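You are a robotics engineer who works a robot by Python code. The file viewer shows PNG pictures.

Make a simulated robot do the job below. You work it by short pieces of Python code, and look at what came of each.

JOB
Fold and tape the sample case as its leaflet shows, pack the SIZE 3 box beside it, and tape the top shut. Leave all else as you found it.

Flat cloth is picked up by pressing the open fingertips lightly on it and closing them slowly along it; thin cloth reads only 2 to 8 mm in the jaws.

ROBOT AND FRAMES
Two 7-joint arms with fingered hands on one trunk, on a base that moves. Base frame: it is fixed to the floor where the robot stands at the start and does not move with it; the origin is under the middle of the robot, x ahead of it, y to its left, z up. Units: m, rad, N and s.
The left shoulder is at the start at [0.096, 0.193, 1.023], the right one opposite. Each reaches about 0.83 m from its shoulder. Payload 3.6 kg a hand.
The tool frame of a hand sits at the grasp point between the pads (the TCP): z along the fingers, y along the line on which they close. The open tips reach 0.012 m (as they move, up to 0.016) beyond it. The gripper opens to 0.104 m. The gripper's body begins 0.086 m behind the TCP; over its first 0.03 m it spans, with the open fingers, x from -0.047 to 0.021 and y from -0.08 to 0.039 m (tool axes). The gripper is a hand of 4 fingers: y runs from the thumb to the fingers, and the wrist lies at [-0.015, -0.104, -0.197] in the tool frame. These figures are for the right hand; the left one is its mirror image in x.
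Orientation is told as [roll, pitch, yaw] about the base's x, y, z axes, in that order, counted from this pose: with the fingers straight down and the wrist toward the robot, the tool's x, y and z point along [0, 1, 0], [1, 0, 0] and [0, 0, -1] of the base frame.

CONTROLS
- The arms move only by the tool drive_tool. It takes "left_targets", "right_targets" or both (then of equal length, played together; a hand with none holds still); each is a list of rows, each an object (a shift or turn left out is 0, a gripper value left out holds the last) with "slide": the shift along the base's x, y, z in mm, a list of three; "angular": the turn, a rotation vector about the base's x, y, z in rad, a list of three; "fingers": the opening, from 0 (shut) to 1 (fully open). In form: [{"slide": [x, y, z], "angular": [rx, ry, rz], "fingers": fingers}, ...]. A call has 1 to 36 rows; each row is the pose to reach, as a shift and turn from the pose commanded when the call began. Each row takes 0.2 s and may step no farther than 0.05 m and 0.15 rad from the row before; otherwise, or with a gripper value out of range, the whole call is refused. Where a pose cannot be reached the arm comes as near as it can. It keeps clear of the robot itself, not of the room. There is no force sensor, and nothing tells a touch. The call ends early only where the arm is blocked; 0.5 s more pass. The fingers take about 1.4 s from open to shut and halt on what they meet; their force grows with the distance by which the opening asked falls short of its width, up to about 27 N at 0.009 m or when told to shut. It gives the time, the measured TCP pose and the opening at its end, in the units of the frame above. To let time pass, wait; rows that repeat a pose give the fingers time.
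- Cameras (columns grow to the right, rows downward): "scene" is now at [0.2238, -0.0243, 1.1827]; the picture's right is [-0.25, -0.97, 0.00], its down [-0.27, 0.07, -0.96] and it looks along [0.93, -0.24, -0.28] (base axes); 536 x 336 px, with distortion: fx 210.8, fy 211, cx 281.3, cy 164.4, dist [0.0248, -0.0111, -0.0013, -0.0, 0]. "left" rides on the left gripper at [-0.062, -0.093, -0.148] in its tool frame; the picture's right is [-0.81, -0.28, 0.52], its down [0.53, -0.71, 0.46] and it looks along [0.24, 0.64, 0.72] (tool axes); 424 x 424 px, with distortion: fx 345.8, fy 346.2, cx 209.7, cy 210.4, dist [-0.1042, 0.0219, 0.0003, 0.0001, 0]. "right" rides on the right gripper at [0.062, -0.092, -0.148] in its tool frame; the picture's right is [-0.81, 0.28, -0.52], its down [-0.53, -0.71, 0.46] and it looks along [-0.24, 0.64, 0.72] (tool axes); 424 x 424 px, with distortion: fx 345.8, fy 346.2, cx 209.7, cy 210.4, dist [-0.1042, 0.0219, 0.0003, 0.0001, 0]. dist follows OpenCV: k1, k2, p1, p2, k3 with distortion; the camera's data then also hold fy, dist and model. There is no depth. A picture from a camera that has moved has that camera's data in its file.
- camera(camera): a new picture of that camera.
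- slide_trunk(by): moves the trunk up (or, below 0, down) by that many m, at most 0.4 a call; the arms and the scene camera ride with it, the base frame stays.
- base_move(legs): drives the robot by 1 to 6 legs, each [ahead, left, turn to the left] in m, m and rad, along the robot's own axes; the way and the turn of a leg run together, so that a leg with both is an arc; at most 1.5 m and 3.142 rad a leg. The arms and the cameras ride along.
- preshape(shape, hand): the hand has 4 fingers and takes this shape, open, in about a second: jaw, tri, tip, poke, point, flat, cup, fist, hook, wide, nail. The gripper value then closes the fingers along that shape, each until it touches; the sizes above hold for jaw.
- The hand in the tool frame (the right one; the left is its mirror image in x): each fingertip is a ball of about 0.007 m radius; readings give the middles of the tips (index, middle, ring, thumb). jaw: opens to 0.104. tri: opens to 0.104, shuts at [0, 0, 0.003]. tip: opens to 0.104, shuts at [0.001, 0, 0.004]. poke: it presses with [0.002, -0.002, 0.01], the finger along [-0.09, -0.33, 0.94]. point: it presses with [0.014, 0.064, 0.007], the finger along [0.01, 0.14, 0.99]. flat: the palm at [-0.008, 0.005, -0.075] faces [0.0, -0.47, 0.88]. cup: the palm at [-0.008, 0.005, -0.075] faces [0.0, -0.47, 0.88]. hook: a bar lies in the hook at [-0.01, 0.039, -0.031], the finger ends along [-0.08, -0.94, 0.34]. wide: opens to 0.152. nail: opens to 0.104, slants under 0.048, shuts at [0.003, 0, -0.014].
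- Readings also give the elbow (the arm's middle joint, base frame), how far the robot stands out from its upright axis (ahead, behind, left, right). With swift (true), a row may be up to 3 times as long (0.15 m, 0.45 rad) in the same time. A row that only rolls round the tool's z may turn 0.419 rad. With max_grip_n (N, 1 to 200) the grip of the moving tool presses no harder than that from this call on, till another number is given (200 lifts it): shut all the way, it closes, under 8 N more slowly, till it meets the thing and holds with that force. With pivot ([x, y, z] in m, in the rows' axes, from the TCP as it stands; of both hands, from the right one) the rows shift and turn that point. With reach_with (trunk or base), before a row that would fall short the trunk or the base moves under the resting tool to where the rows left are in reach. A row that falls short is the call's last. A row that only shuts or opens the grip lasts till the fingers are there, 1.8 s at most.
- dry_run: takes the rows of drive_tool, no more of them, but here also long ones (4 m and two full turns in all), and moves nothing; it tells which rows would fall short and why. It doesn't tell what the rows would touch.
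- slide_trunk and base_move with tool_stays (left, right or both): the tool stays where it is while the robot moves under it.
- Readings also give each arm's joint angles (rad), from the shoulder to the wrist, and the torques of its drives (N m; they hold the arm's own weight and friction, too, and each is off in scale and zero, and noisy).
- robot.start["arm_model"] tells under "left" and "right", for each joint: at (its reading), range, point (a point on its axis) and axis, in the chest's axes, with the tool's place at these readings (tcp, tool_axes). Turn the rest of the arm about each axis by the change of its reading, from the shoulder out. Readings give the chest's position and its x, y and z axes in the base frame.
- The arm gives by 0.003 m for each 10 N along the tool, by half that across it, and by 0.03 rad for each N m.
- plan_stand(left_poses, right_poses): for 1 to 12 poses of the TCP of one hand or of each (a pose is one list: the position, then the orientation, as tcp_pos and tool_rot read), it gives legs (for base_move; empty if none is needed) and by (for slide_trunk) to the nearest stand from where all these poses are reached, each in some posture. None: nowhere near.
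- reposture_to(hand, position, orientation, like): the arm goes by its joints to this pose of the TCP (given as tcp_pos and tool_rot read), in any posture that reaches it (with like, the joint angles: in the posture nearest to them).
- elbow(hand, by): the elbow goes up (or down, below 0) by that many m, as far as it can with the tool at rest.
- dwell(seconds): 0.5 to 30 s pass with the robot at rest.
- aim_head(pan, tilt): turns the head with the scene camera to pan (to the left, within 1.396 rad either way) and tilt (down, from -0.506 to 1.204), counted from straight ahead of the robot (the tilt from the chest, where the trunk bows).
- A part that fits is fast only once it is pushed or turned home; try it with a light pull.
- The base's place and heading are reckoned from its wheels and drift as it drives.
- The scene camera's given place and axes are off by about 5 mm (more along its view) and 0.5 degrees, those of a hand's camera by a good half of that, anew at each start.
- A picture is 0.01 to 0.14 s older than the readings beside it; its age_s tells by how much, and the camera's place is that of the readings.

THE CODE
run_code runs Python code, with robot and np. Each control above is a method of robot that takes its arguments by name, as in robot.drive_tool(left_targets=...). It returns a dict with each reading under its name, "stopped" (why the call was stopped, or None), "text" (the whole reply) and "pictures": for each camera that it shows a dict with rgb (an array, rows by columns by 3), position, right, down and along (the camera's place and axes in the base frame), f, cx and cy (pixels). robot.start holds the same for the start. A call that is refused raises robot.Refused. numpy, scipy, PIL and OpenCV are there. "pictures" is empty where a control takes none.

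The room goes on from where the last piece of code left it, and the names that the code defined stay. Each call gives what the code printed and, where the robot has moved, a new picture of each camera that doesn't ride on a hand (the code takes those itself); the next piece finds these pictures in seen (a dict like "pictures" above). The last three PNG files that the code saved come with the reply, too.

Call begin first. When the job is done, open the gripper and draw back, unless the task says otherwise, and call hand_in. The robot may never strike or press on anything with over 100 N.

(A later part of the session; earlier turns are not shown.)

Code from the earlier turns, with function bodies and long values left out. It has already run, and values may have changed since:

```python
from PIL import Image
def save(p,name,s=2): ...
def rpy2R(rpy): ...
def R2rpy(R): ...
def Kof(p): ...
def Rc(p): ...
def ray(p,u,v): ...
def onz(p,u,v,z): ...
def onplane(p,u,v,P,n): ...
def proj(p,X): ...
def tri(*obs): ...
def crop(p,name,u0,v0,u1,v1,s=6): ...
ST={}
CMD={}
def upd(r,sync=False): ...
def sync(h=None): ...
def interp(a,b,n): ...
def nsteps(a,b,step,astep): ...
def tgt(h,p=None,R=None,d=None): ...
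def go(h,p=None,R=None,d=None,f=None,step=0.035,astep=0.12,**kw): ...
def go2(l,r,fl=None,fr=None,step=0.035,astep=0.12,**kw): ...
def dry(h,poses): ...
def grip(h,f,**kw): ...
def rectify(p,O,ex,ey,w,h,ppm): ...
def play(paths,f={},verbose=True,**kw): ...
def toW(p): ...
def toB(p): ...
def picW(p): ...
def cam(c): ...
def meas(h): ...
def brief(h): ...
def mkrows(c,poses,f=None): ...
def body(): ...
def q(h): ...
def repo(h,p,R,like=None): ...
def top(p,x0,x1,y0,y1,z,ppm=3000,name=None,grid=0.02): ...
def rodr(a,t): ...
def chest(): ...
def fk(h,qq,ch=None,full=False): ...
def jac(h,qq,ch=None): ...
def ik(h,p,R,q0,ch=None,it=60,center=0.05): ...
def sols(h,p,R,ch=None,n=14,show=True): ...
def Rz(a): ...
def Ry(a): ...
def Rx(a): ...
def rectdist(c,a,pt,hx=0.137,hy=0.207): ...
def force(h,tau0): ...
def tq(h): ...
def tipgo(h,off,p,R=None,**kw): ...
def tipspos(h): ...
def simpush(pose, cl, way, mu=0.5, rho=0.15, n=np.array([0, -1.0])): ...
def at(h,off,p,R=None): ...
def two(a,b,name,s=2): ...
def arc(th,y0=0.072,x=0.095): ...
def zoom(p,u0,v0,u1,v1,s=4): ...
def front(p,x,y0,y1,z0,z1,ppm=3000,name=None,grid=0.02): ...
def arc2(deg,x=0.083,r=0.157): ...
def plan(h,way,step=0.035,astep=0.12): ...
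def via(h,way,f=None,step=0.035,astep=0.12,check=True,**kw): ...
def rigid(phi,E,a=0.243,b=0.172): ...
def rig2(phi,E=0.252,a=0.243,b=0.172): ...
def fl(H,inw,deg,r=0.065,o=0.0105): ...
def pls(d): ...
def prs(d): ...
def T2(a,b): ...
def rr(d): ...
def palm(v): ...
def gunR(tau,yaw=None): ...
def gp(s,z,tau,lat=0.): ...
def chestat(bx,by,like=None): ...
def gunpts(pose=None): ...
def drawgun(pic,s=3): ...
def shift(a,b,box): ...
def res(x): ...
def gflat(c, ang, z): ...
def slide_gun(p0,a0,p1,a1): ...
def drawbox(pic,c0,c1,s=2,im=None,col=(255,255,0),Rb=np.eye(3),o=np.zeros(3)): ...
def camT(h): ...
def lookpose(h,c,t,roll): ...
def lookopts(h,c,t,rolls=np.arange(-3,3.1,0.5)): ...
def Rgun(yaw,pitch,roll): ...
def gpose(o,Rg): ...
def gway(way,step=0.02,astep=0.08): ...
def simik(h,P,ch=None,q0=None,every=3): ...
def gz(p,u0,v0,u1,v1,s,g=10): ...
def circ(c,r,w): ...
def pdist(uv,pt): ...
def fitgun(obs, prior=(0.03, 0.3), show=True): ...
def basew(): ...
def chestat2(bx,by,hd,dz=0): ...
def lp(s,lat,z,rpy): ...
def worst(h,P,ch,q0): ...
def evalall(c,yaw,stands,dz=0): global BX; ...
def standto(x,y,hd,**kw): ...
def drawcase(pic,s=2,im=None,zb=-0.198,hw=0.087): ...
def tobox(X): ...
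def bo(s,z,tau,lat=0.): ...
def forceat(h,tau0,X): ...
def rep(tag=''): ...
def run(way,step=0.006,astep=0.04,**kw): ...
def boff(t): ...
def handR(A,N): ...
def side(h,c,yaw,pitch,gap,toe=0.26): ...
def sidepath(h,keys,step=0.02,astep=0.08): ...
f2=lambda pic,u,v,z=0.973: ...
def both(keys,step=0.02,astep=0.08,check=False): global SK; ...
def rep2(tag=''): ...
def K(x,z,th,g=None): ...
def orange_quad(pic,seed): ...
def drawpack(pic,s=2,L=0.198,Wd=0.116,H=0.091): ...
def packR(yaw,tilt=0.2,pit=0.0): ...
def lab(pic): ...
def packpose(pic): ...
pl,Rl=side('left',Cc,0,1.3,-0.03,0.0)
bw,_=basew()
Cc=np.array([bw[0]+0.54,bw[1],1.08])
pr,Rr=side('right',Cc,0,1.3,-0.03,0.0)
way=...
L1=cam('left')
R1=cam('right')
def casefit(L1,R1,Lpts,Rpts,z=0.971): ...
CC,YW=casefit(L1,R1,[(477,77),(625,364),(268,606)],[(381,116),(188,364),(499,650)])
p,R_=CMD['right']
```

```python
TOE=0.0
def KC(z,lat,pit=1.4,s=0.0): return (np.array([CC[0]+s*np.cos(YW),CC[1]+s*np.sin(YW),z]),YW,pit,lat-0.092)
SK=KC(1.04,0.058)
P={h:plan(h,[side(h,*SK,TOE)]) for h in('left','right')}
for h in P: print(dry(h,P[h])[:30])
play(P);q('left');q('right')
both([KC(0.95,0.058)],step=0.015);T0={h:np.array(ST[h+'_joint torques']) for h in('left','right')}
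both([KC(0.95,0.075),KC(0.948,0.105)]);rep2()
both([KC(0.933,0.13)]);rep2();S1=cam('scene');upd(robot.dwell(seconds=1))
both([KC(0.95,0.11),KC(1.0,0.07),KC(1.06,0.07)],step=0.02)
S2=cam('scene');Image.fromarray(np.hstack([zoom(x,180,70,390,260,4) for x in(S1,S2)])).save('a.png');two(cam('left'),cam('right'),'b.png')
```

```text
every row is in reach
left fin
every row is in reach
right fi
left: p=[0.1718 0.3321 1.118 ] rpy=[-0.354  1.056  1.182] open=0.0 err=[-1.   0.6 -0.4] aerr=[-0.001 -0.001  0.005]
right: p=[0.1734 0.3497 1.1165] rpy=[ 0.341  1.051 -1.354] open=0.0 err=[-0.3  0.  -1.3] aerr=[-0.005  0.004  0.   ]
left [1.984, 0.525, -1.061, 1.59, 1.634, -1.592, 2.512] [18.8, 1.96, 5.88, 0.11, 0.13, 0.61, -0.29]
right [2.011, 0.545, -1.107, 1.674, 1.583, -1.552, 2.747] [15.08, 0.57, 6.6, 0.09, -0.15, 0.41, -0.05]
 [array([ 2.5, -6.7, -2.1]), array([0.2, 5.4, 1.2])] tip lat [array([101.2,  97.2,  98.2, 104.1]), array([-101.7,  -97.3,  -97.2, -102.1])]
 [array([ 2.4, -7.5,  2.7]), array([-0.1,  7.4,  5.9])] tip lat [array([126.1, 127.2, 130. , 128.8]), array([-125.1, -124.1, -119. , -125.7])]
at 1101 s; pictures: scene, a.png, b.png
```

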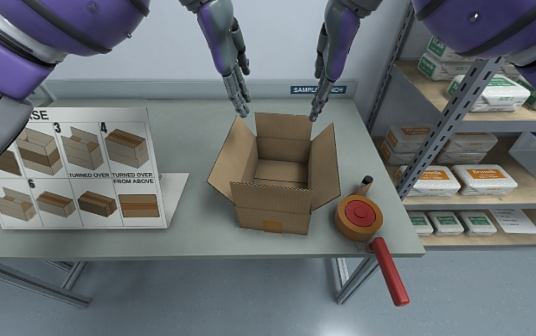

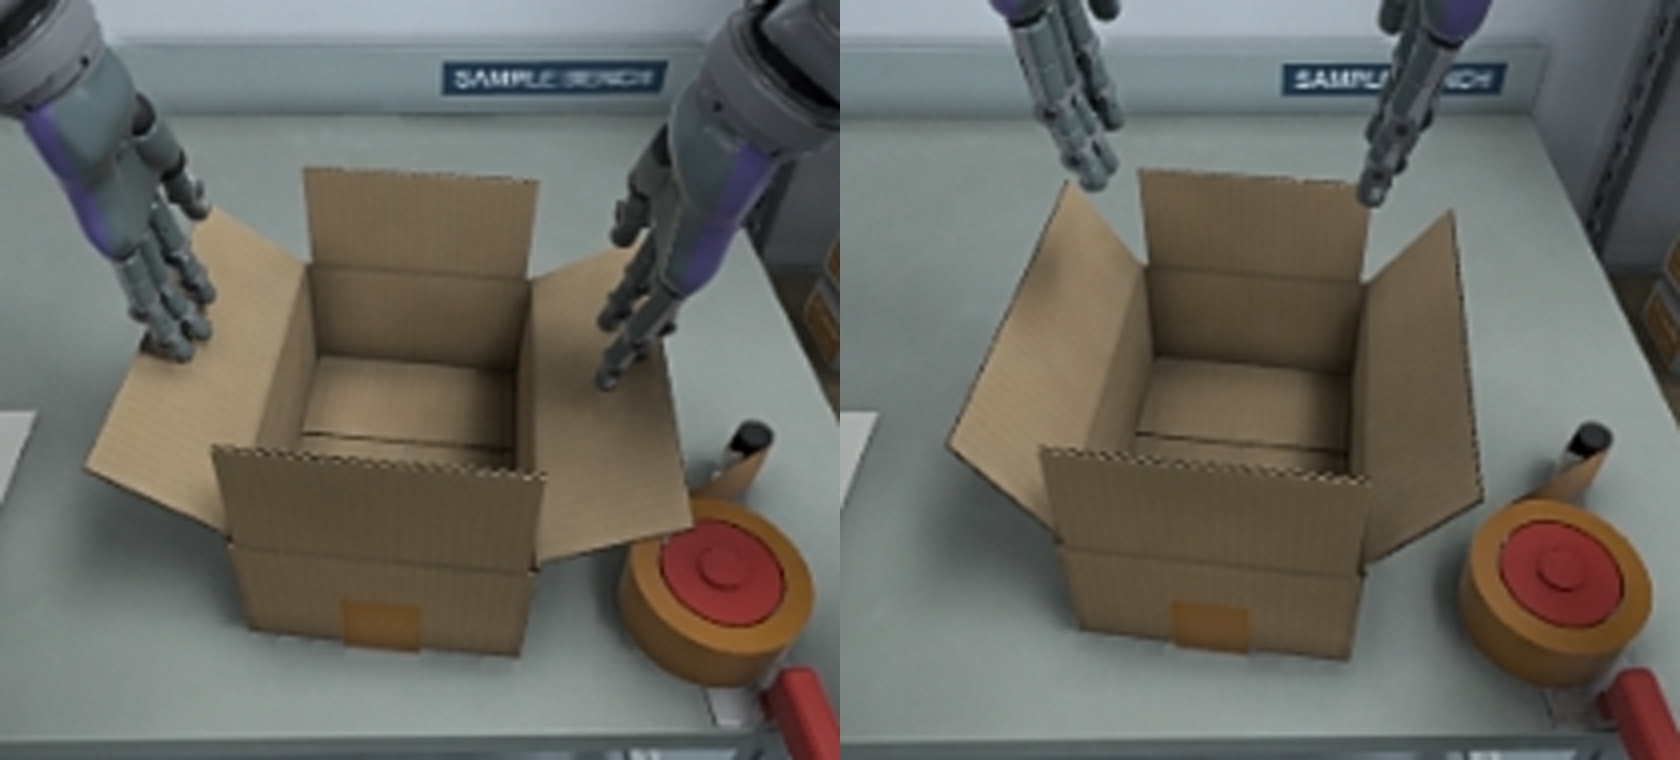

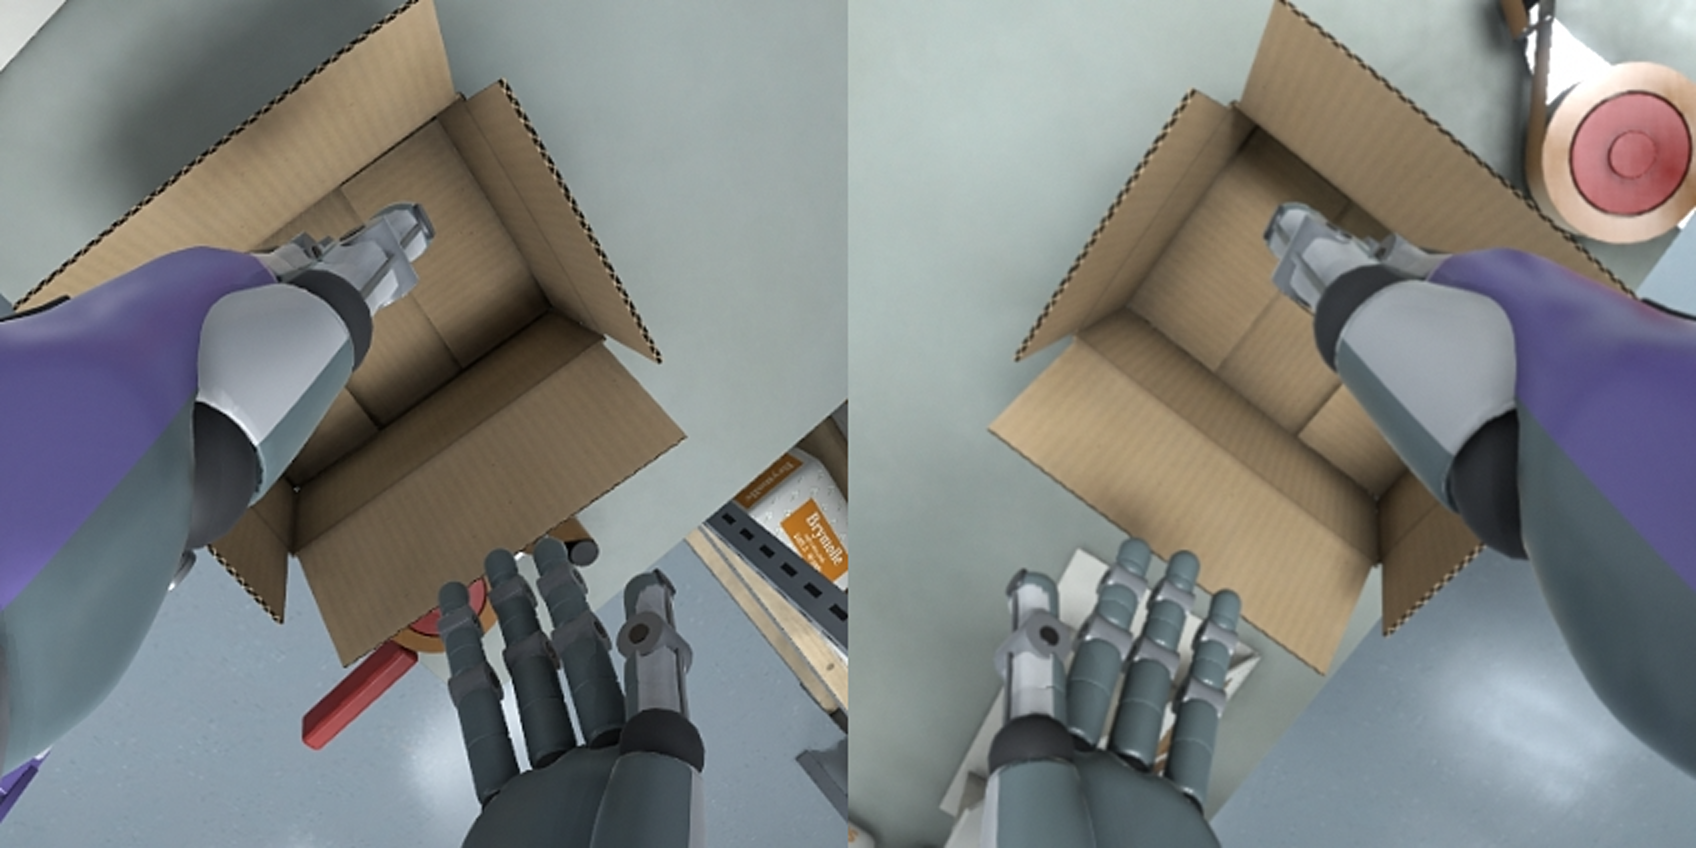

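```python
upd(robot.slide_trunk(by=0.09),True);body();print(brief('left'),brief('right'))
r=upd(robot.base_move(legs=[[-0.12,0,0],[0,0.89,0]]),True);body()
upd(robot.aim_head(pan=-0.05,tilt=0.75));S1=cam('scene');save(S1,'a.png');two(cam('left'),cam('right'),'b.png');print(tipspos('left'),tipspos('right'));q('left');q('right')
```

```text
base [-0.3678  0.3343] 0.013 chest [-0.3546  0.3355  1.2785] bow 0.28 travel [-0.496, 0.04] elbows [-0.0397  0.618   1.2365] [-0.0362  0.0452  1.2332]
left: p=[0.1748 0.3444 1.2272] rpy=[-0.35   1.054  1.182] open=0.0 err=[0. 0. 0.] aerr=[0. 0. 0.] right: p=[0.1741 0.3386 1.2255] rpy=[ 0.341  1.057 -1.351] open=0.0 err=[0. 0. 0.] aerr=[0. 0. 0.]
base [-0.5039  1.1786] 0.022 chest [-0.4894  1.1795  1.2799] bow 0.28 travel [-0.496, 0.04] elbows [-0.1784  1.4648  1.2401] [-0.168   0.8916  1.2362]
[[0.0683 1.2587 1.159 ]
 [0.0478 1.2612 1.1447]
 [0.0249 1.2625 1.1497]
 [0.0883 1.2592 1.2083]] [[0.0575 1.1209 1.1578]
 [0.038  1.1214 1.1431]
 [0.0159 1.1272 1.1492]
 [0.0783 1.1184 1.2077]]
left [1.658, 0.356, -0.756, 1.391, 1.398, -1.824, 2.36] [20.56, 1.69, 4.73, 1.26, 0.16, 0.59, -0.26]
right [1.653, 0.394, -0.798, 1.51, 1.375, -1.78, 2.604] [16.91, 0.36, 5.57, 1.92, -0.2, 0.51, -0.06]
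at 1113 s; pictures: scene, a.png, b.png
```

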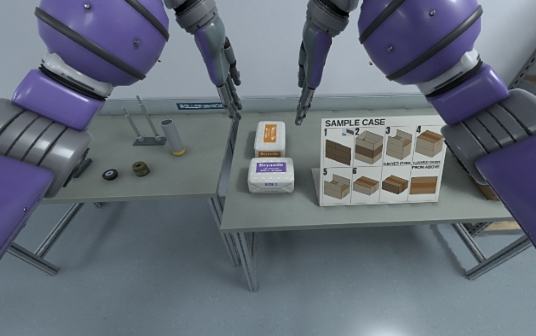

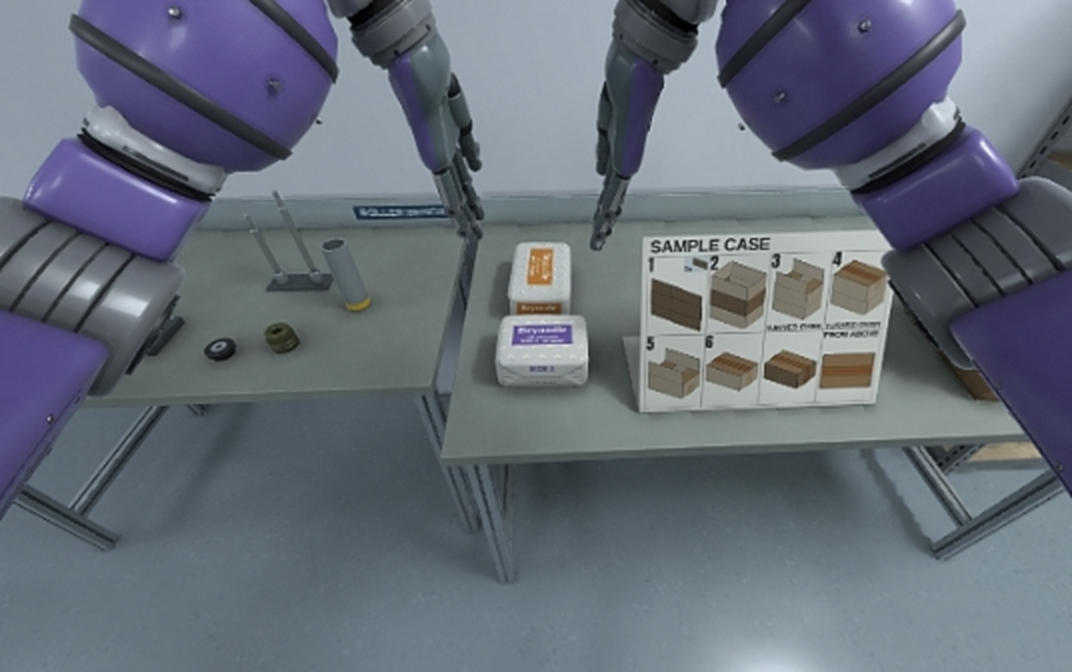

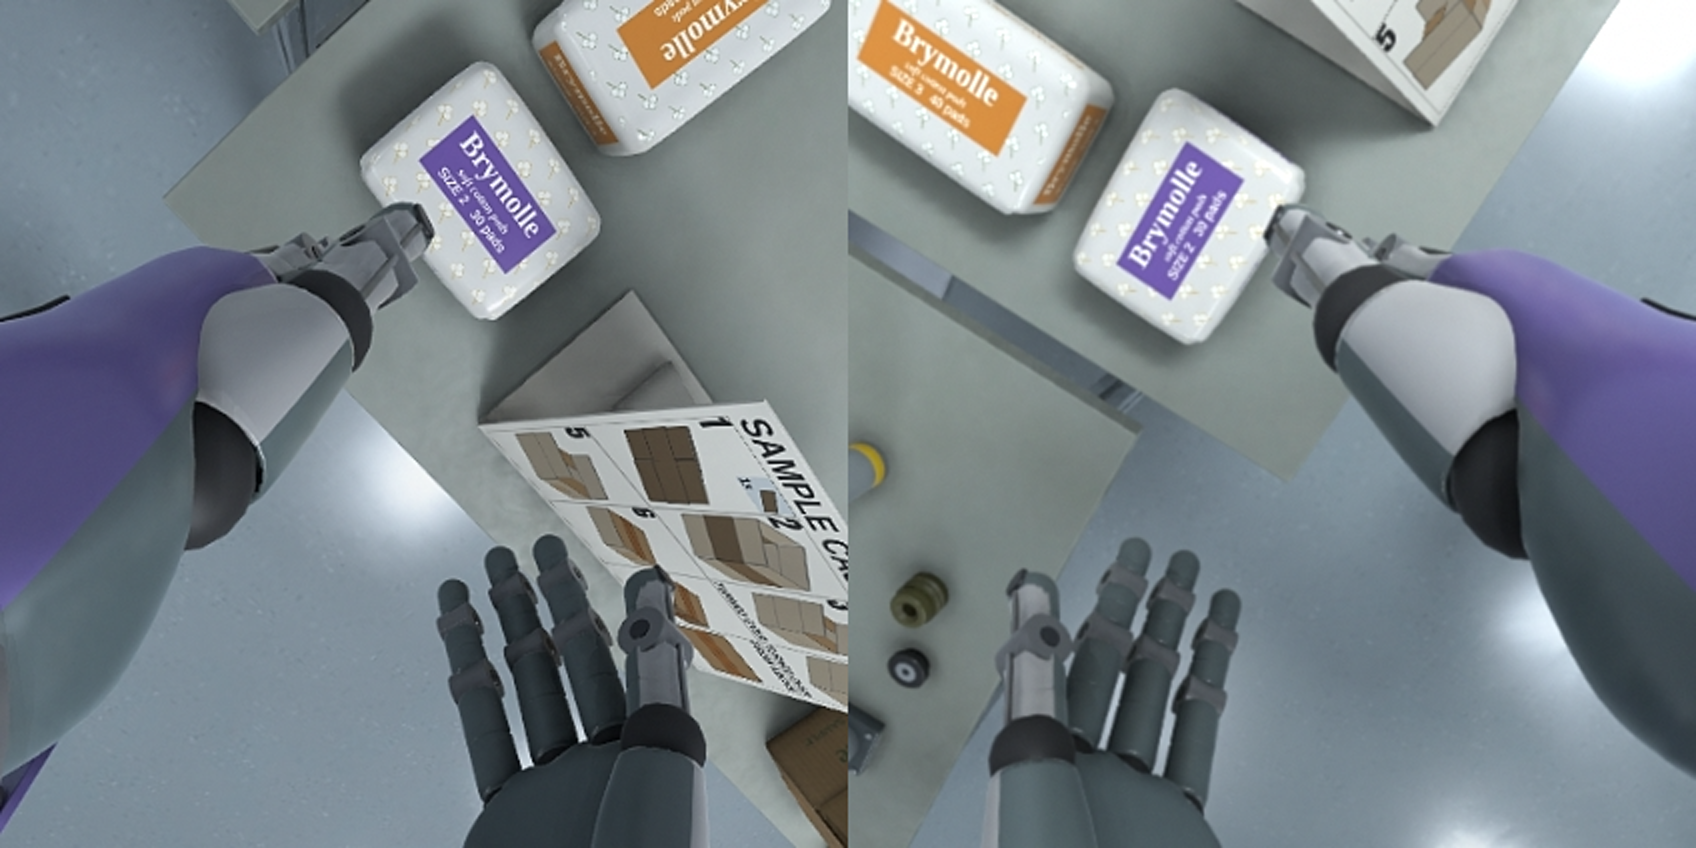

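```python
L1=cam('left');R1=cam('right')
print(tri((L1,383,201),(S1,643/2+2.5,232/2+3)),onz(L1,383,201,1.035),onz(L1,240,212,0.78))
standto(-0.195,1.22,-0.05)
L1=cam('left');R1=cam('right');S1=cam('scene');two(L1,R1,'a.png');print(tipspos('left')[1],tipspos('right')[1])
```

```text
(array([0.1983, 1.0298, 1.0504]), [0.0023, 0.0023]) [0.2027 1.0214 1.035 ] [0.0534 1.0236 0.78  ]
stopped in leg 2: the robot was blocked (the scanner: something stands in the base's way); the commanded pose is now the measured one ["stopped in leg 2: the robot was blocked (the scanner: something stands in the base's way); the commanded pose is now the measured one"]
base [-0.2403  1.2113] -0.054 chest [-0.2262  1.2113  1.2787] bow 0.28 travel [-0.496, 0.04] elbows [0.1051 1.4789 1.2373] [0.0707 0.9051 1.233 ]
[0.318  1.2549 1.1444] [0.2977 1.1149 1.1426]
at 1120 s; pictures: scene, a.png
```

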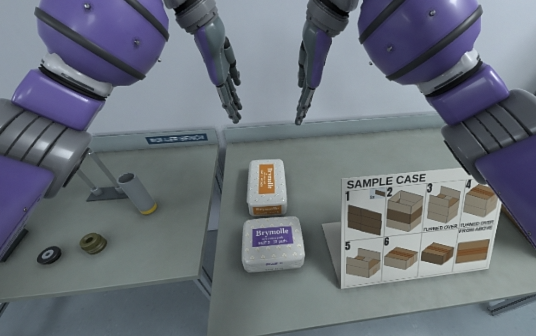

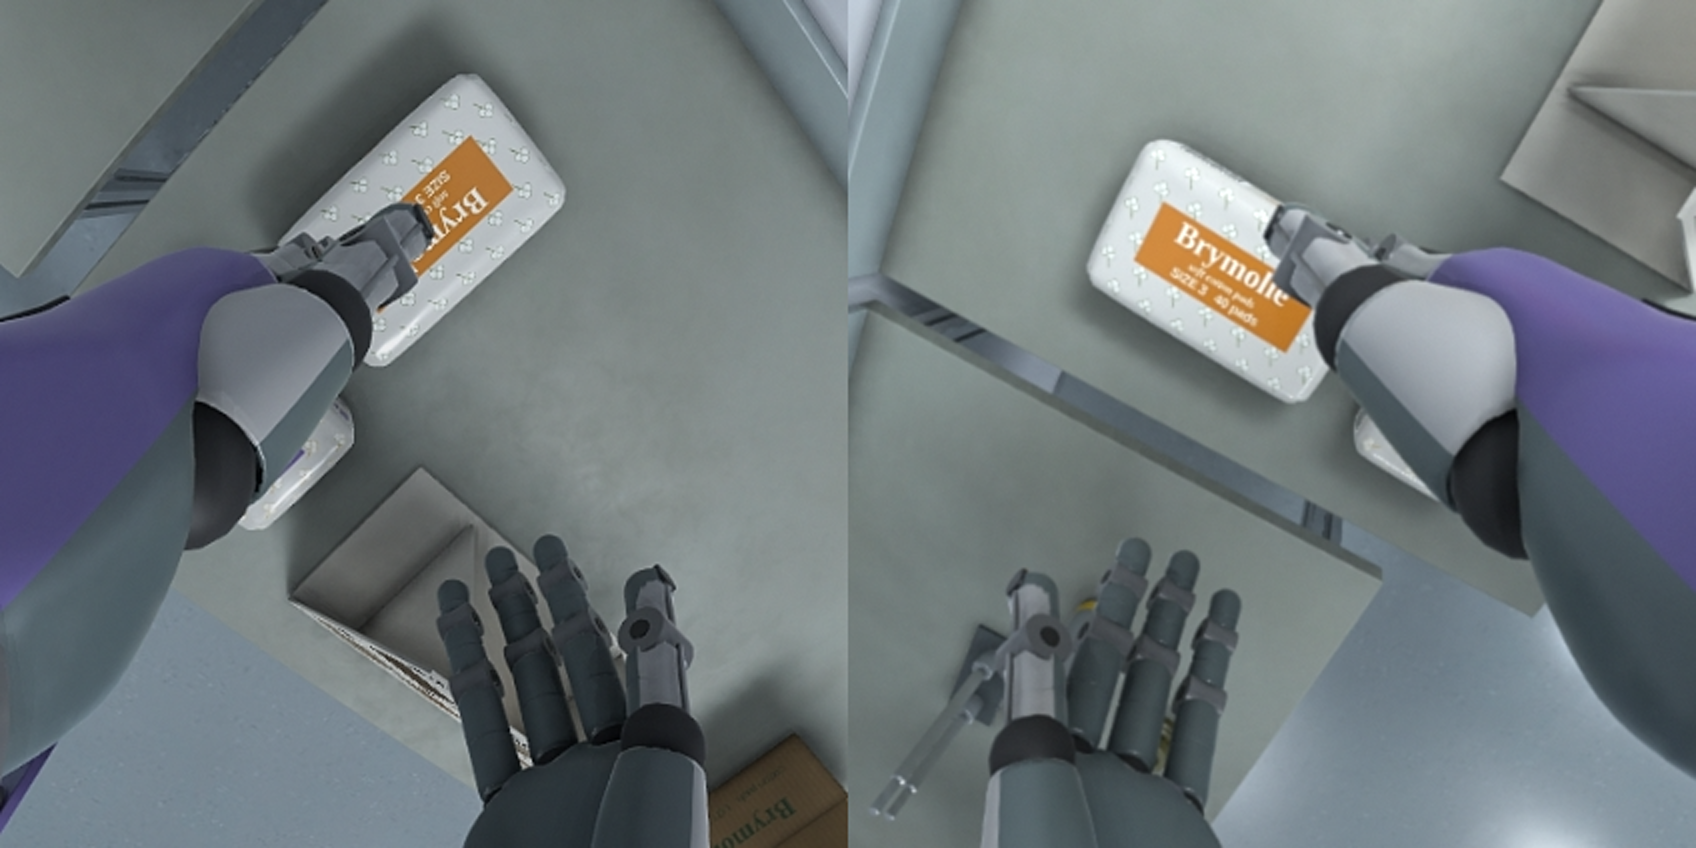

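```python
f=lambda pic,u,v:onz(pic,u/2-.25,v/2-.25,0.857)
a=[f(R1,315,203),f(R1,286,262),f(R1,437,352)];b=[f(L1,516,188),f(L1,472,136)];print(np.array(a),np.array(b))
d=a[1]-a[2];PY=float(np.arctan2(d[1],d[0]));PC=(a[0]+a[2])/2+((b[0]+b[1])-(a[0]+a[1]))/4;print(PC,PY)
print(onz(L1,10,137,0.78),onz(R1,(1385-848)/2,575/2,0.78),onz(R1,(1535-848)/2,615/2,0.78))
CORNER=np.array([0.20,1.025,1.05])
def clear(h):
    pp,RR,pts,axs=fk(h,np.array(ST[h+'_joint angles']),chest(),True);X=np.linspace(pts[3],pts[5],30);E=np.linspace(CORNER,CORNER+[0.02,-0.41,0],40)
    return round(float(np.linalg.norm(X[:,None]-E[None],axis=2).min()),3),pts[3].round(2),pts[5].round(2)
# right hand out of the way, left fingers on the right side of the pack
go('right',d=[-0.06,-0.18,0.02],verbose=False);print(clear('right'))
def lside(c,lat,pit=1.2): return side('left',c,PY,pit,lat-0.092,0.0)
c0=PC*[1,1,0]+[0,0,0.822]
way=[lside(c0+[-0.03,0,0.2],-0.06),lside(c0+[0,0,0.08],-0.095),lside(c0,-0.095)]
simik('left',plan('left',way),every=4);print(dry('left',plan('left',way))[:300])
```

```text
[[0.4572 1.1733 0.857 ]
 [0.4585 1.2249 0.857 ]
 [0.3202 1.2287 0.857 ]] [[0.4594 1.1693 0.857 ]
 [0.4604 1.22   0.857 ]]
[0.3897 1.1988 0.857 ] -0.027892086819562144
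[0.1283 1.4042 0.78  ] [0.123  1.3968 0.78  ] [-0.0276  1.3564  0.78  ]
(0.309, array([-0.03,  0.77,  1.25]), array([0.18, 0.88, 1.43]))
0 [ 1.84  0.47 -1.18  1.41  1.63 -1.49  2.4 ] 0.0 0.51 el [0.1  1.5  1.28] wr [0.27 1.3  1.39]
4 [ 1.67  0.31 -1.23  1.41  1.3  -1.27  2.54] 0.0 0.46 el [0.11 1.46 1.23] wr [0.26 1.22 1.29]
8 [ 1.32  0.03 -0.93  1.11  0.85 -1.24  2.31] 0.0 0.43 el [0.08 1.38 1.13] wr [0.28 1.17 1.18]
12 [ 1.24 -0.09 -0.95  0.74  0.84 -0.95  2.12] 0.0 0.31 el [0.06 1.34 1.11] wr [0.29 1.16 1.07]
every row is in reach
left fingertips at the last pose, as now bent (base frame): [[1.303, 0.434, 0.833], [1.287, 0.437, 0.815], [1.263, 0.439, 0.816], [1.314, 0.434, 0.886]]
at 1121 s; pictures: scene
```

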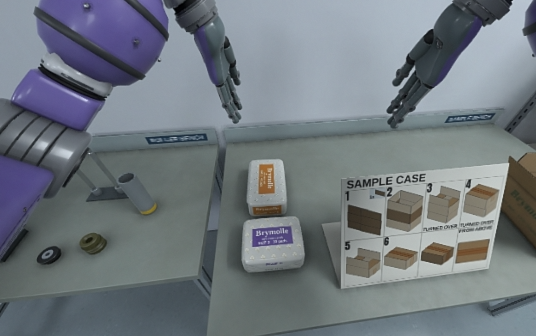

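```python
via('left',way[:2]);via('left',way[2:],step=0.015);print(clear('left'))
via('left',[lside(c0,0.002)],step=0.01);print(tipspos('left'))
via('left',[lside(c0,-0.01),lside(c0+[-0.02,0,0.12],-0.01),lside(c0+[-0.06,0,0.25],0.17)],step=0.025)
r=upd(robot.base_move(legs=[[-0.01,0.09,0]]),True);print(r['stopped']);body()
L1=cam('left');R1=cam('right');S1=cam('scene');two(L1,R1,'a.png');top(S1,0.0,0.75,0.9,1.7,0.857,1300,'b.png',grid=0.05)
```

```text
left: p=[0.3657 1.0376 0.9778] rpy=[-0.694  0.967  0.941] open=0.0 err=[-1.4  0.2 -0.5] aerr=[-0.002 -0.001 -0.002]
left: p=[0.3679 1.0377 0.8982] rpy=[-0.691  0.968  0.945] open=0.0 err=[ 0.8  0.3 -0.1] aerr=[-0.001  0.001 -0.   ]
(0.166, array([0.07, 1.35, 1.12]), array([0.29, 1.17, 1.06]))
left: p=[0.3697 1.1358 0.8977] rpy=[-0.69   0.968  0.946] open=0.0 err=[-0.1  1.3 -0.6] aerr=[-0.001  0.002 -0.   ]
[[0.4093 1.2011 0.8338]
 [0.391  1.1979 0.8156]
 [0.3676 1.2031 0.8157]
 [0.4186 1.2031 0.8856]]
left: p=[0.3111 1.3037 1.1471] rpy=[-0.689  0.965  0.947] open=0.0 err=[-3.4  1.3 -1.2] aerr=[ 0.002  0.    -0.   ]
stopped in leg 1: the robot was blocked (the scanner: something stands in the base's way); the commanded pose is now the measured one
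base [-0.238   1.2389] -0.054 chest [-0.2259  1.2357  1.2786] bow 0.28 travel [-0.496, 0.041] elbows [0.0302 1.6336 1.2098] [-0.0262  0.7948  1.2553]
at 1134 s; pictures: scene, a.png, b.png
```

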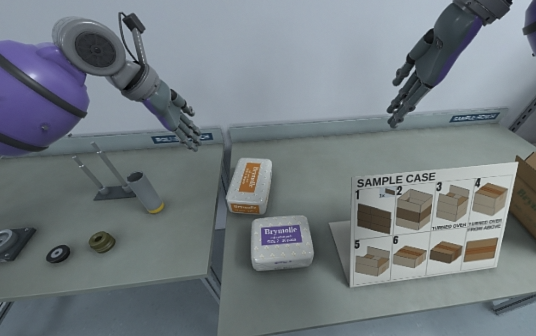

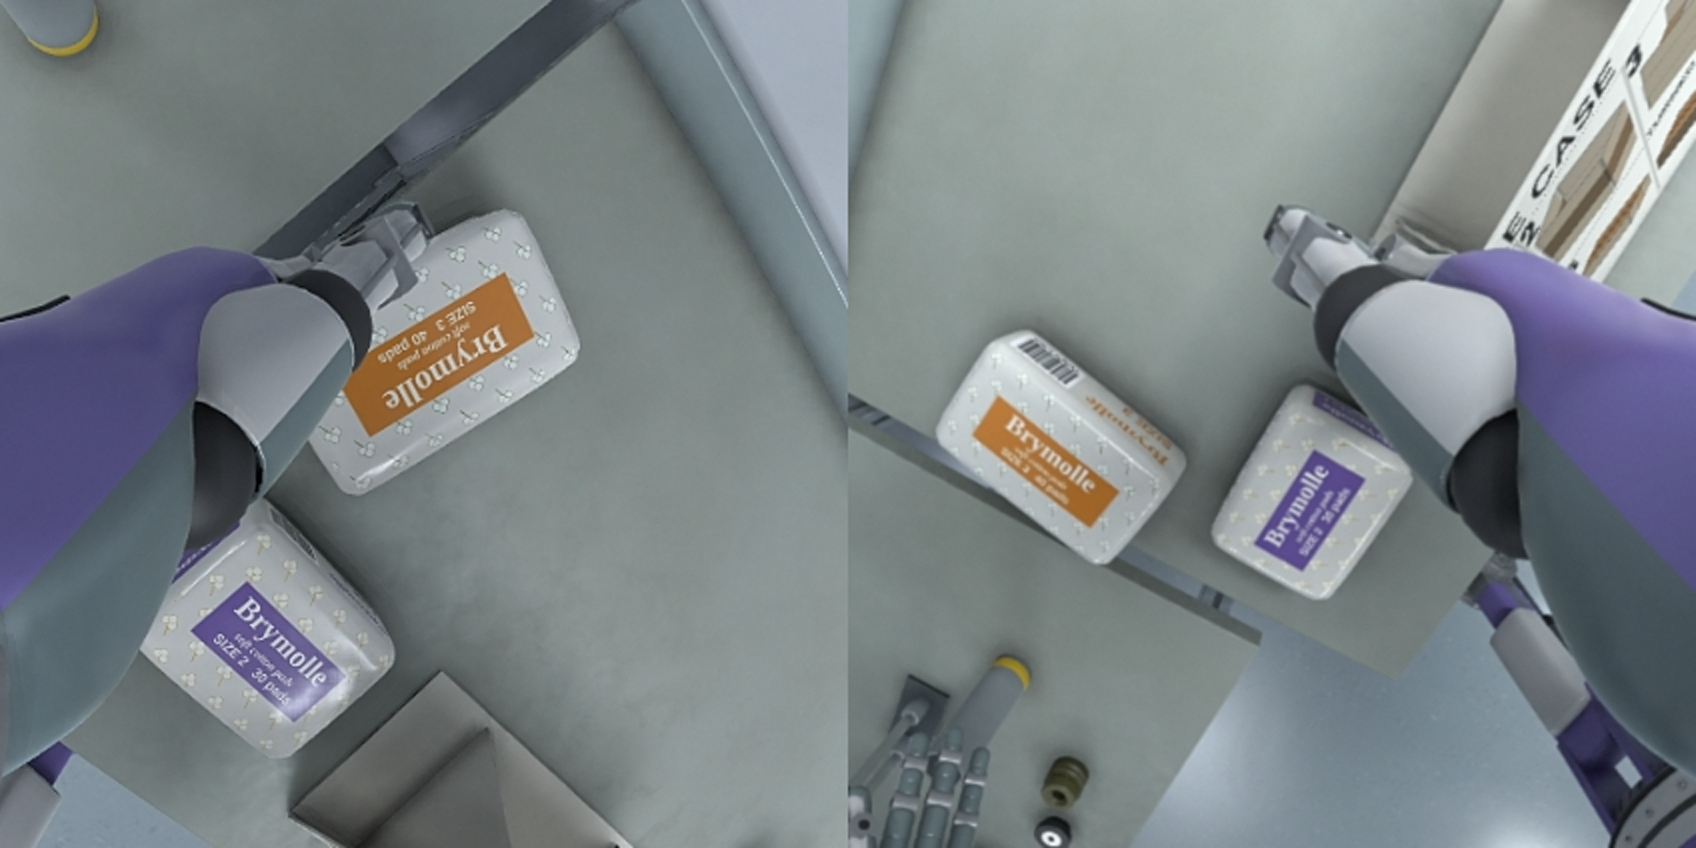

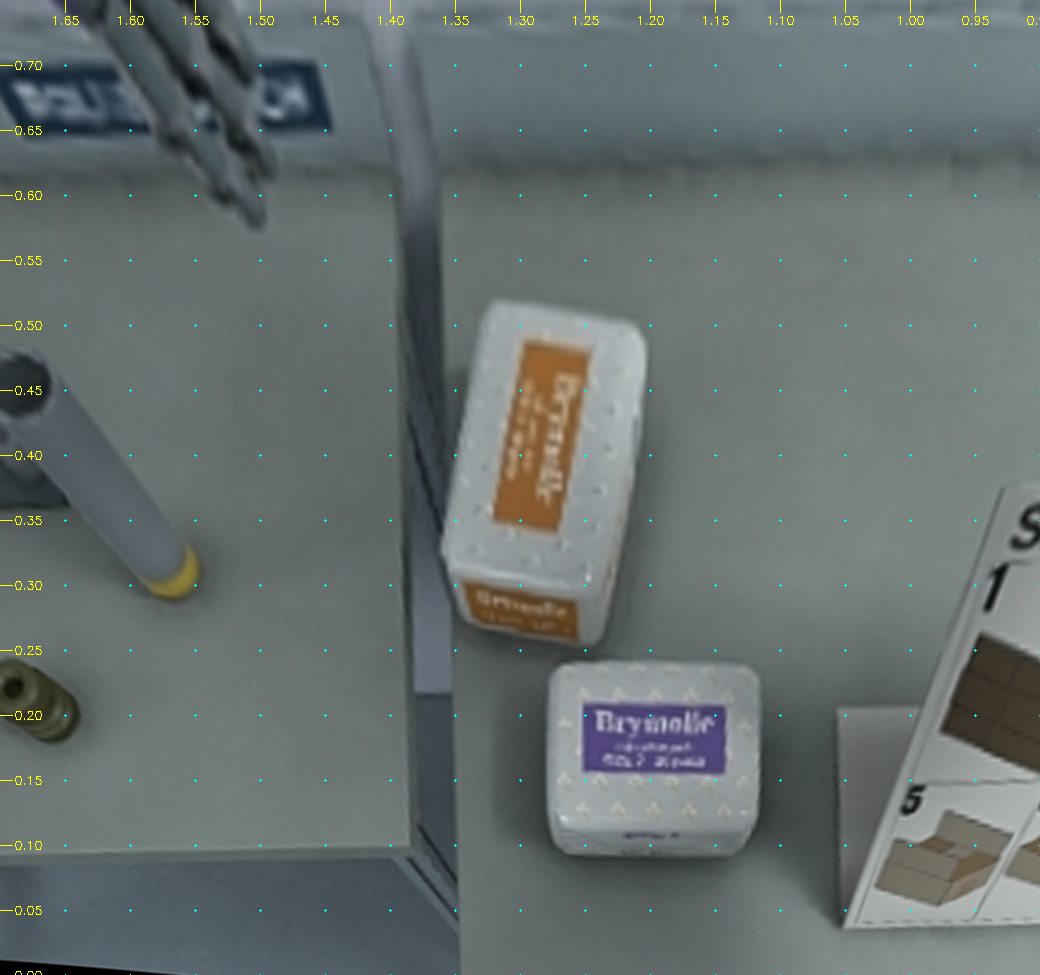

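```python
def packfit(pic,seed):
    c4=np.array([onz(pic,*a,0.857) for a in orange_quad(pic,proj(pic,seed)[0])]);c=c4.mean(0);u_,s_,vt=np.linalg.svd((c4-c)[:,:2]);return c,float(np.arctan(vt[0,1]/vt[0,0])),c4
cR,yR,c4=packfit(R1,[0.4,1.28,0.857]);print(cR,yR,c4)
b=[f(L1,507,272),f(L1,534,336),f(L1,370,437)];print(np.array(b),(b[0]+b[2])/2)
PC=(cR+(b[0]+b[2])/2)/2;PY=yR;print(PC)
upd(robot.slide_trunk(by=-0.05),True);body()
TOE=0.06
def KP(z,lat,s=0.0,pit=1.22): return (np.array([PC[0]+s*np.cos(PY),PC[1]+s*np.sin(PY),z]),PY,pit,lat-0.092)
PW={h:plan(h,[side(h,*KP(1.06,0.095,-0.03),TOE),side(h,*KP(0.92,0.095),TOE)]) for h in('left','right')}
for h in PW:
    full=PW[h]+[side(h,*KP(0.828,0.066),TOE)];simik(h,full,every=5);print(dry(h,full)[:100])
```

```text
[0.3991 1.2822 0.857 ] -0.16504647845548 [[0.4632 1.2472 0.857 ]
 [0.3291 1.2701 0.857 ]
 [0.3347 1.3161 0.857 ]
 [0.4696 1.2955 0.857 ]]
[[0.4744 1.289  0.857 ]
 [0.4629 1.24   0.857 ]
 [0.3268 1.2662 0.857 ]] [0.4006 1.2776 0.857 ]
[0.3999 1.2799 0.857 ]
base [-0.238   1.2389] -0.054 chest [-0.2011  1.2335  1.2235] bow 0.42 travel [-0.446, 0.091] elbows [0.0545 1.6093 1.1002] [0.0003 0.8009 1.1751]
0 [ 1.68  0.81 -0.9   1.66  1.53 -1.46  2.19] 0.0 0.54 el [0.06 1.62 1.16] wr [0.27 1.46 1.28]
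5 [ 1.68  0.73 -1.14  1.35  1.63 -1.23  1.88] 0.0 0.78 el [0.08 1.6  1.15] wr [0.33 1.46 1.19]
7 [ 1.5   0.62 -1.2   1.22  1.55 -1.02  1.79] 0.0 0.99 el [0.08 1.57 1.1 ] wr [0.33 1.43 1.07]
every row is in reach
left fingertips at the last pose, as now bent (base frame): [[1.348, 0.665, 0.
0 [ 2.08  1.02 -1.19  1.79  1.86 -1.55  2.46] 0.0 0.46 el [-0.02  0.78  1.24] wr [0.19 0.94 1.37]
5 [ 2.13  0.67 -1.43  1.71  1.65 -1.22  2.67] 0.0001 0.34 el [0.06 0.86 1.26] wr [0.23 1.08 1.32]
10 [ 1.51  0.32 -0.84  1.55  1.02 -1.46  2.51] 0.0 0.49 el [0.08 0.95 1.09] wr [0.27 1.13 1.22]
13 [ 1.2   0.12 -0.7   1.3   0.71 -1.27  2.25] 0.0 0.52 el [0.04 1.01 1.01] wr [0.28 1.16 1.07]
every row is in reach
right fingertips at the last pose, as now bent (base frame): [[1.315, 0.543, 0
at 1136 s; pictures: scene
```

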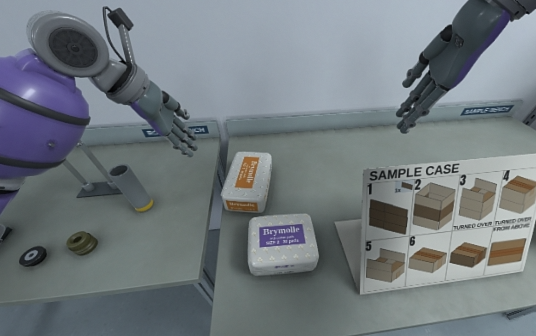

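```python
SK=KP(1.05,0.095,-0.03)
play({h:plan(h,[side(h,*SK,TOE)]) for h in('left','right')});print(clear('right'))
for z,s_ in((0.97,-0.01),(0.91,0.0)):
    if ST['right_elbow'][2]<1.2: upd(robot.elbow(hand='right',by=float(min(0.08,1.24-ST['right_elbow'][2]))));print('raised',clear('right'))
    both([KP(z,0.095,s_)],step=0.02);print(z,clear('right'));q('right')
L1=cam('left');R1=cam('right');two(L1,R1,'a.png')
```

```text
left: p=[0.3583 1.321  1.1279] rpy=[-0.727  1.025  0.754] open=0.0 err=[ 0.4  0.8 -2.4] aerr=[-0.003 -0.001 -0.003]
right: p=[0.3472 1.2563 1.1267] rpy=[ 0.723  1.024 -1.086] open=0.0 err=[ 0.5  0.4 -3. ] aerr=[ 0.001 -0.001  0.004]
(0.149, array([0.09, 0.93, 1.15]), array([0.25, 1.13, 1.29]))
raised (0.208, array([0.09, 0.9 , 1.23]), array([0.25, 1.13, 1.29]))
0.97 (0.151, array([0.09, 0.91, 1.19]), array([0.27, 1.13, 1.21]))
right [1.894, 0.487, -1.452, 1.539, 1.389, -1.049, 2.658] [17.13, 0.55, 7.53, 0.49, -0.33, 0.61, -0.09]
raised (0.172, array([0.09, 0.91, 1.24]), array([0.27, 1.13, 1.21]))
0.91 (0.125, array([0.09, 0.92, 1.21]), array([0.28, 1.13, 1.15]))
right [1.977, 0.449, -1.787, 1.454, 1.504, -0.757, 2.641] [17.41, 0.48, 6.85, -0.22, -0.47, 0.5, -0.07]
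at 1144 s; pictures: scene, a.png
```

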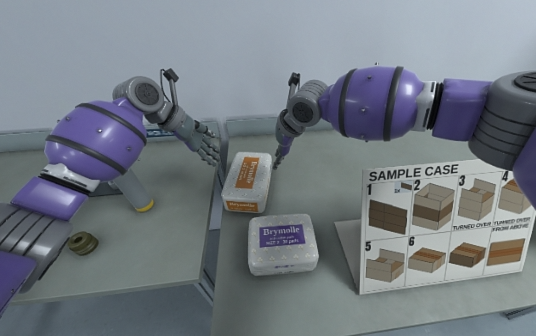

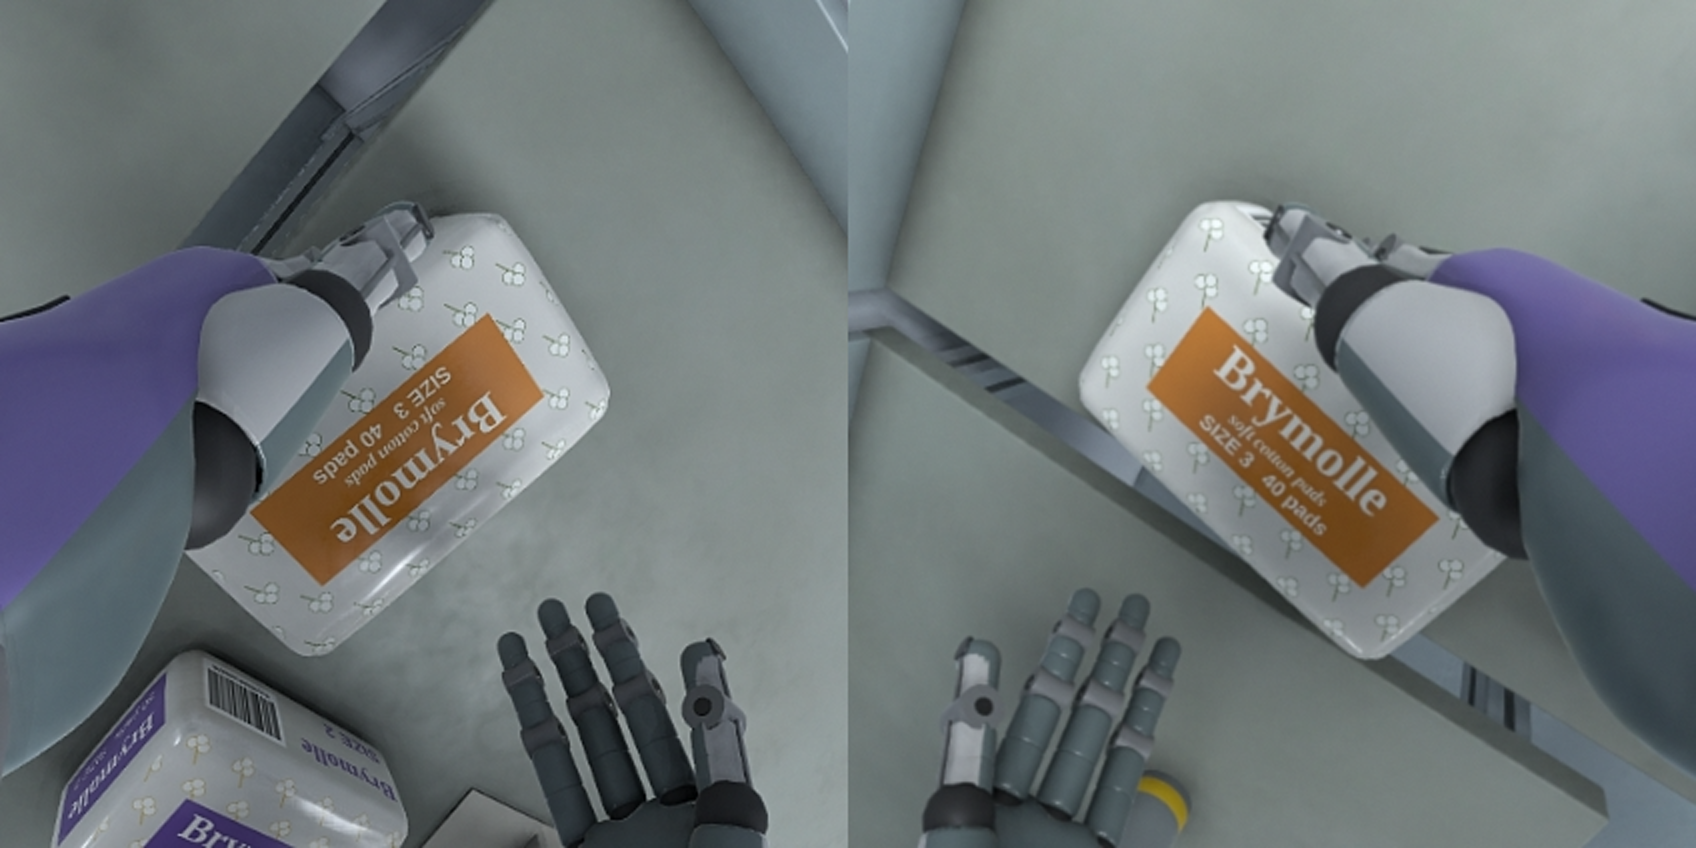

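```python
cL,yL,_=packfit(L1,PC);cR,yR,_=packfit(R1,PC);print(cL,yL,cR,yR);PC=(cL+cR)/2;PY=(yL+yR)/2
YW=PY
both([KP(0.87,0.085)],step=0.015);print(clear('right'))
upd(robot.elbow(hand='right',by=0.03))
both([KP(0.827,0.082)],step=0.015);print(clear('right'));T0={h:np.array(ST[h+'_joint torques']) for h in('left','right')};rep2()
for lat in(0.074,0.069,0.064):
    both([KP(0.827,lat)]);rep2(lat)
print(clear('right'));L1=cam('left');R1=cam('right');two(L1,R1,'a.png')
```

```text
[0.3993 1.2789 0.857 ] -0.1985761260384016 [0.3981 1.2809 0.857 ] -0.1767036810910254
(0.096, array([0.1 , 0.93, 1.19]), array([0.28, 1.14, 1.11]))
(0.078, array([0.11, 0.95, 1.19]), array([0.28, 1.14, 1.07]))
 [array([0., 0., 0.]), array([0., 0., 0.])] tip lat [array([75.1, 74.6, 79.6, 84.1]), array([-79.7, -79.9, -75.5, -83.7])]
0.074 [array([-1.4,  1.8,  0.5]), array([ 1.3, -0.3, -2. ])] tip lat [array([71.2, 73.9, 74.4, 78.7]), array([-74.1, -74.4, -71.2, -77.9])]
0.069 [array([-1.7,  3.9,  1.6]), array([ 0.5, -2.3, -1.6])] tip lat [array([71. , 71.1, 71.7, 75.7]), array([-71.7, -72.1, -74.4, -73.4])]
0.064 [array([-2.3,  5.6,  2.3]), array([ 0.4, -4.9, -0.9])] tip lat [array([70.5, 72.2, 69.5, 71.1]), array([-71.8, -72.4, -71.9, -71.2])]
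(0.088, array([0.11, 0.96, 1.19]), array([0.28, 1.16, 1.07]))
at 1149 s; pictures: scene, a.png
```

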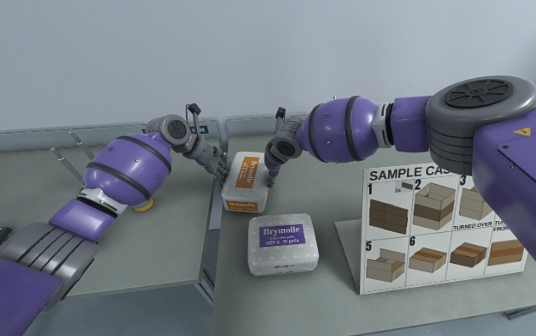

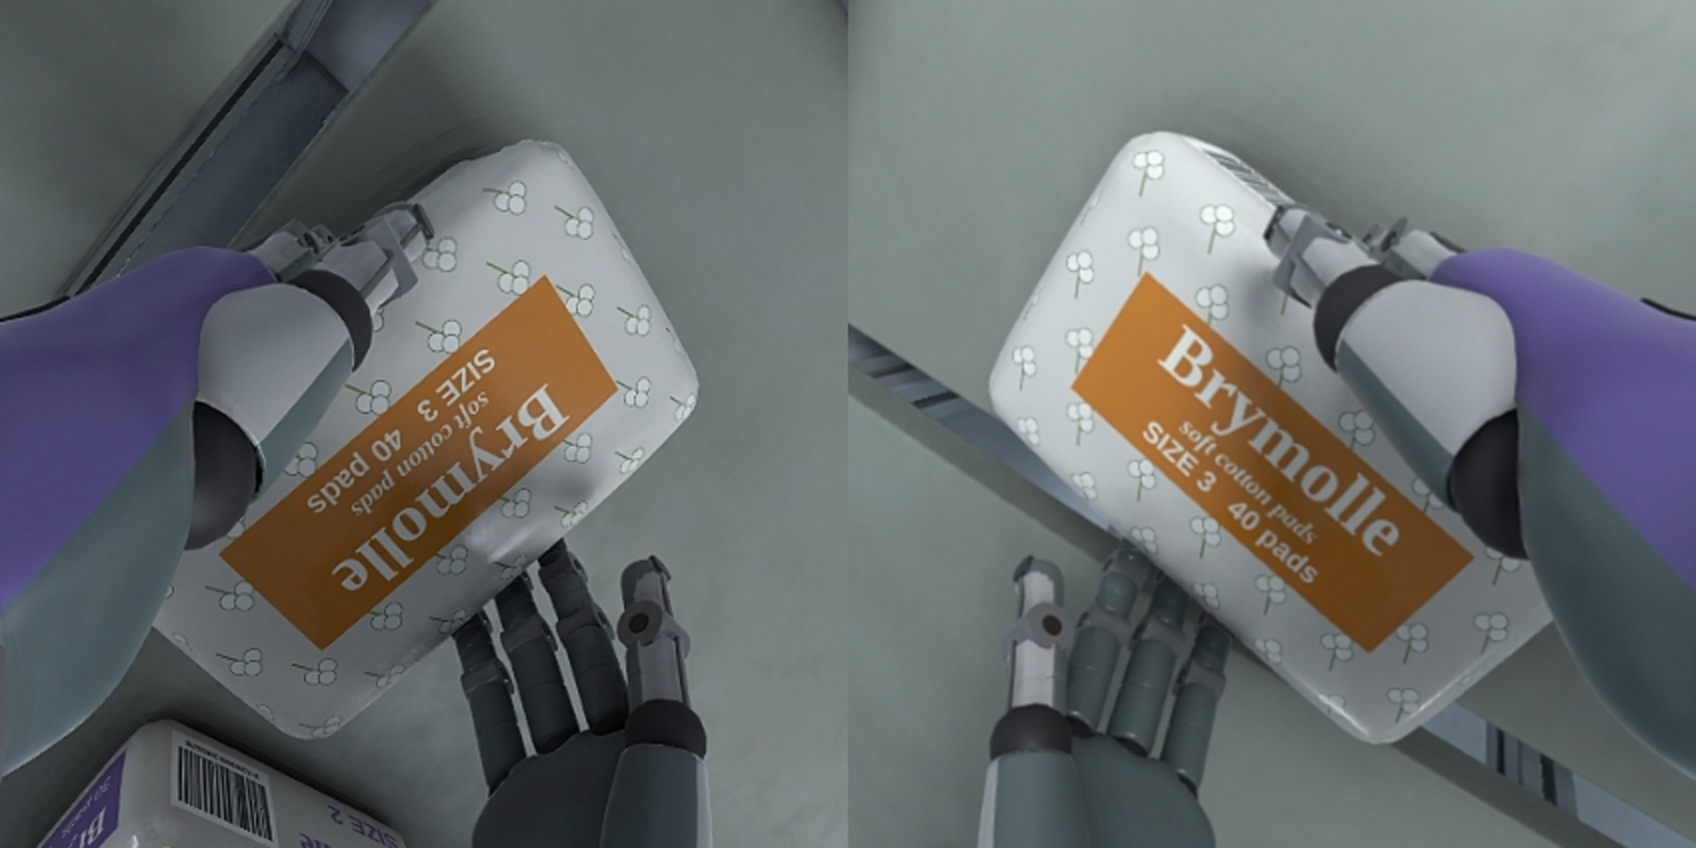

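```python
def labpos():
    out=[]
    for h in('left','right'):
        pic=cam(h);qq=orange_quad(pic,(205,230));out.append(qq[np.argsort(qq[:,1])][[0,-1]].ravel())
    return np.array(out).round(1).tolist()
LQ=0.060
both([KP(0.827,LQ)]);rep2();print(labpos())
both([KP(0.839,LQ)],step=0.004);rep2();print(labpos())
for i in range(3): upd(robot.dwell(seconds=15));rep2();print(labpos())
```

```text
[array([-2.9,  9.3,  2.5]), array([-0.2, -9.5, -0.4])] tip lat [array([70.9, 72. , 70.5, 70.2]), array([-71.9, -72.5, -72.5, -70.7])]
[[270.9, 135.4, 158.1, 322.4], [148.1, 137.1, 261.6, 326.4]]
 [array([-2.7, 12.3, -0.1]), array([  1.1, -11.7,  -4.4])] tip lat [array([70.2, 70.4, 69.1, 73.7]), array([-70. , -70.2, -69.8, -70.8])]
[[273.1, 139.4, 162.4, 326.9], [147.1, 141.4, 263.1, 328.9]]
 [array([-2.3, 11.8,  0.4]), array([  0.4, -11. ,  -4.2])] tip lat [array([69.3, 69.5, 68.9, 73.5]), array([-72.6, -69.5, -70.8, -69.8])]
[[274.1, 143.4, 159.4, 321.9], [151.9, 137.1, 265.6, 321.4]]
 [array([-2.9, 13.1,  0.7]), array([ -0.3, -12.6,  -3. ])] tip lat [array([72.8, 72.7, 73.6, 75. ]), array([-70.1, -68.8, -69.1, -71.1])]
[[272.6, 141.1, 157.1, 318.9], [148.9, 142.1, 261.9, 322.9]]
 [array([-3.8, 12.8,  1.7]), array([  0.8, -12. ,  -3.5])] tip lat [array([72.1, 72.3, 72.1, 74.5]), array([-69.7, -69.9, -69.9, -70.9])]
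[[270.4, 138.1, 160.1, 317.1], [151.4, 139.9, 263.1, 319.9]]
at 1196 s; pictures: scene
```

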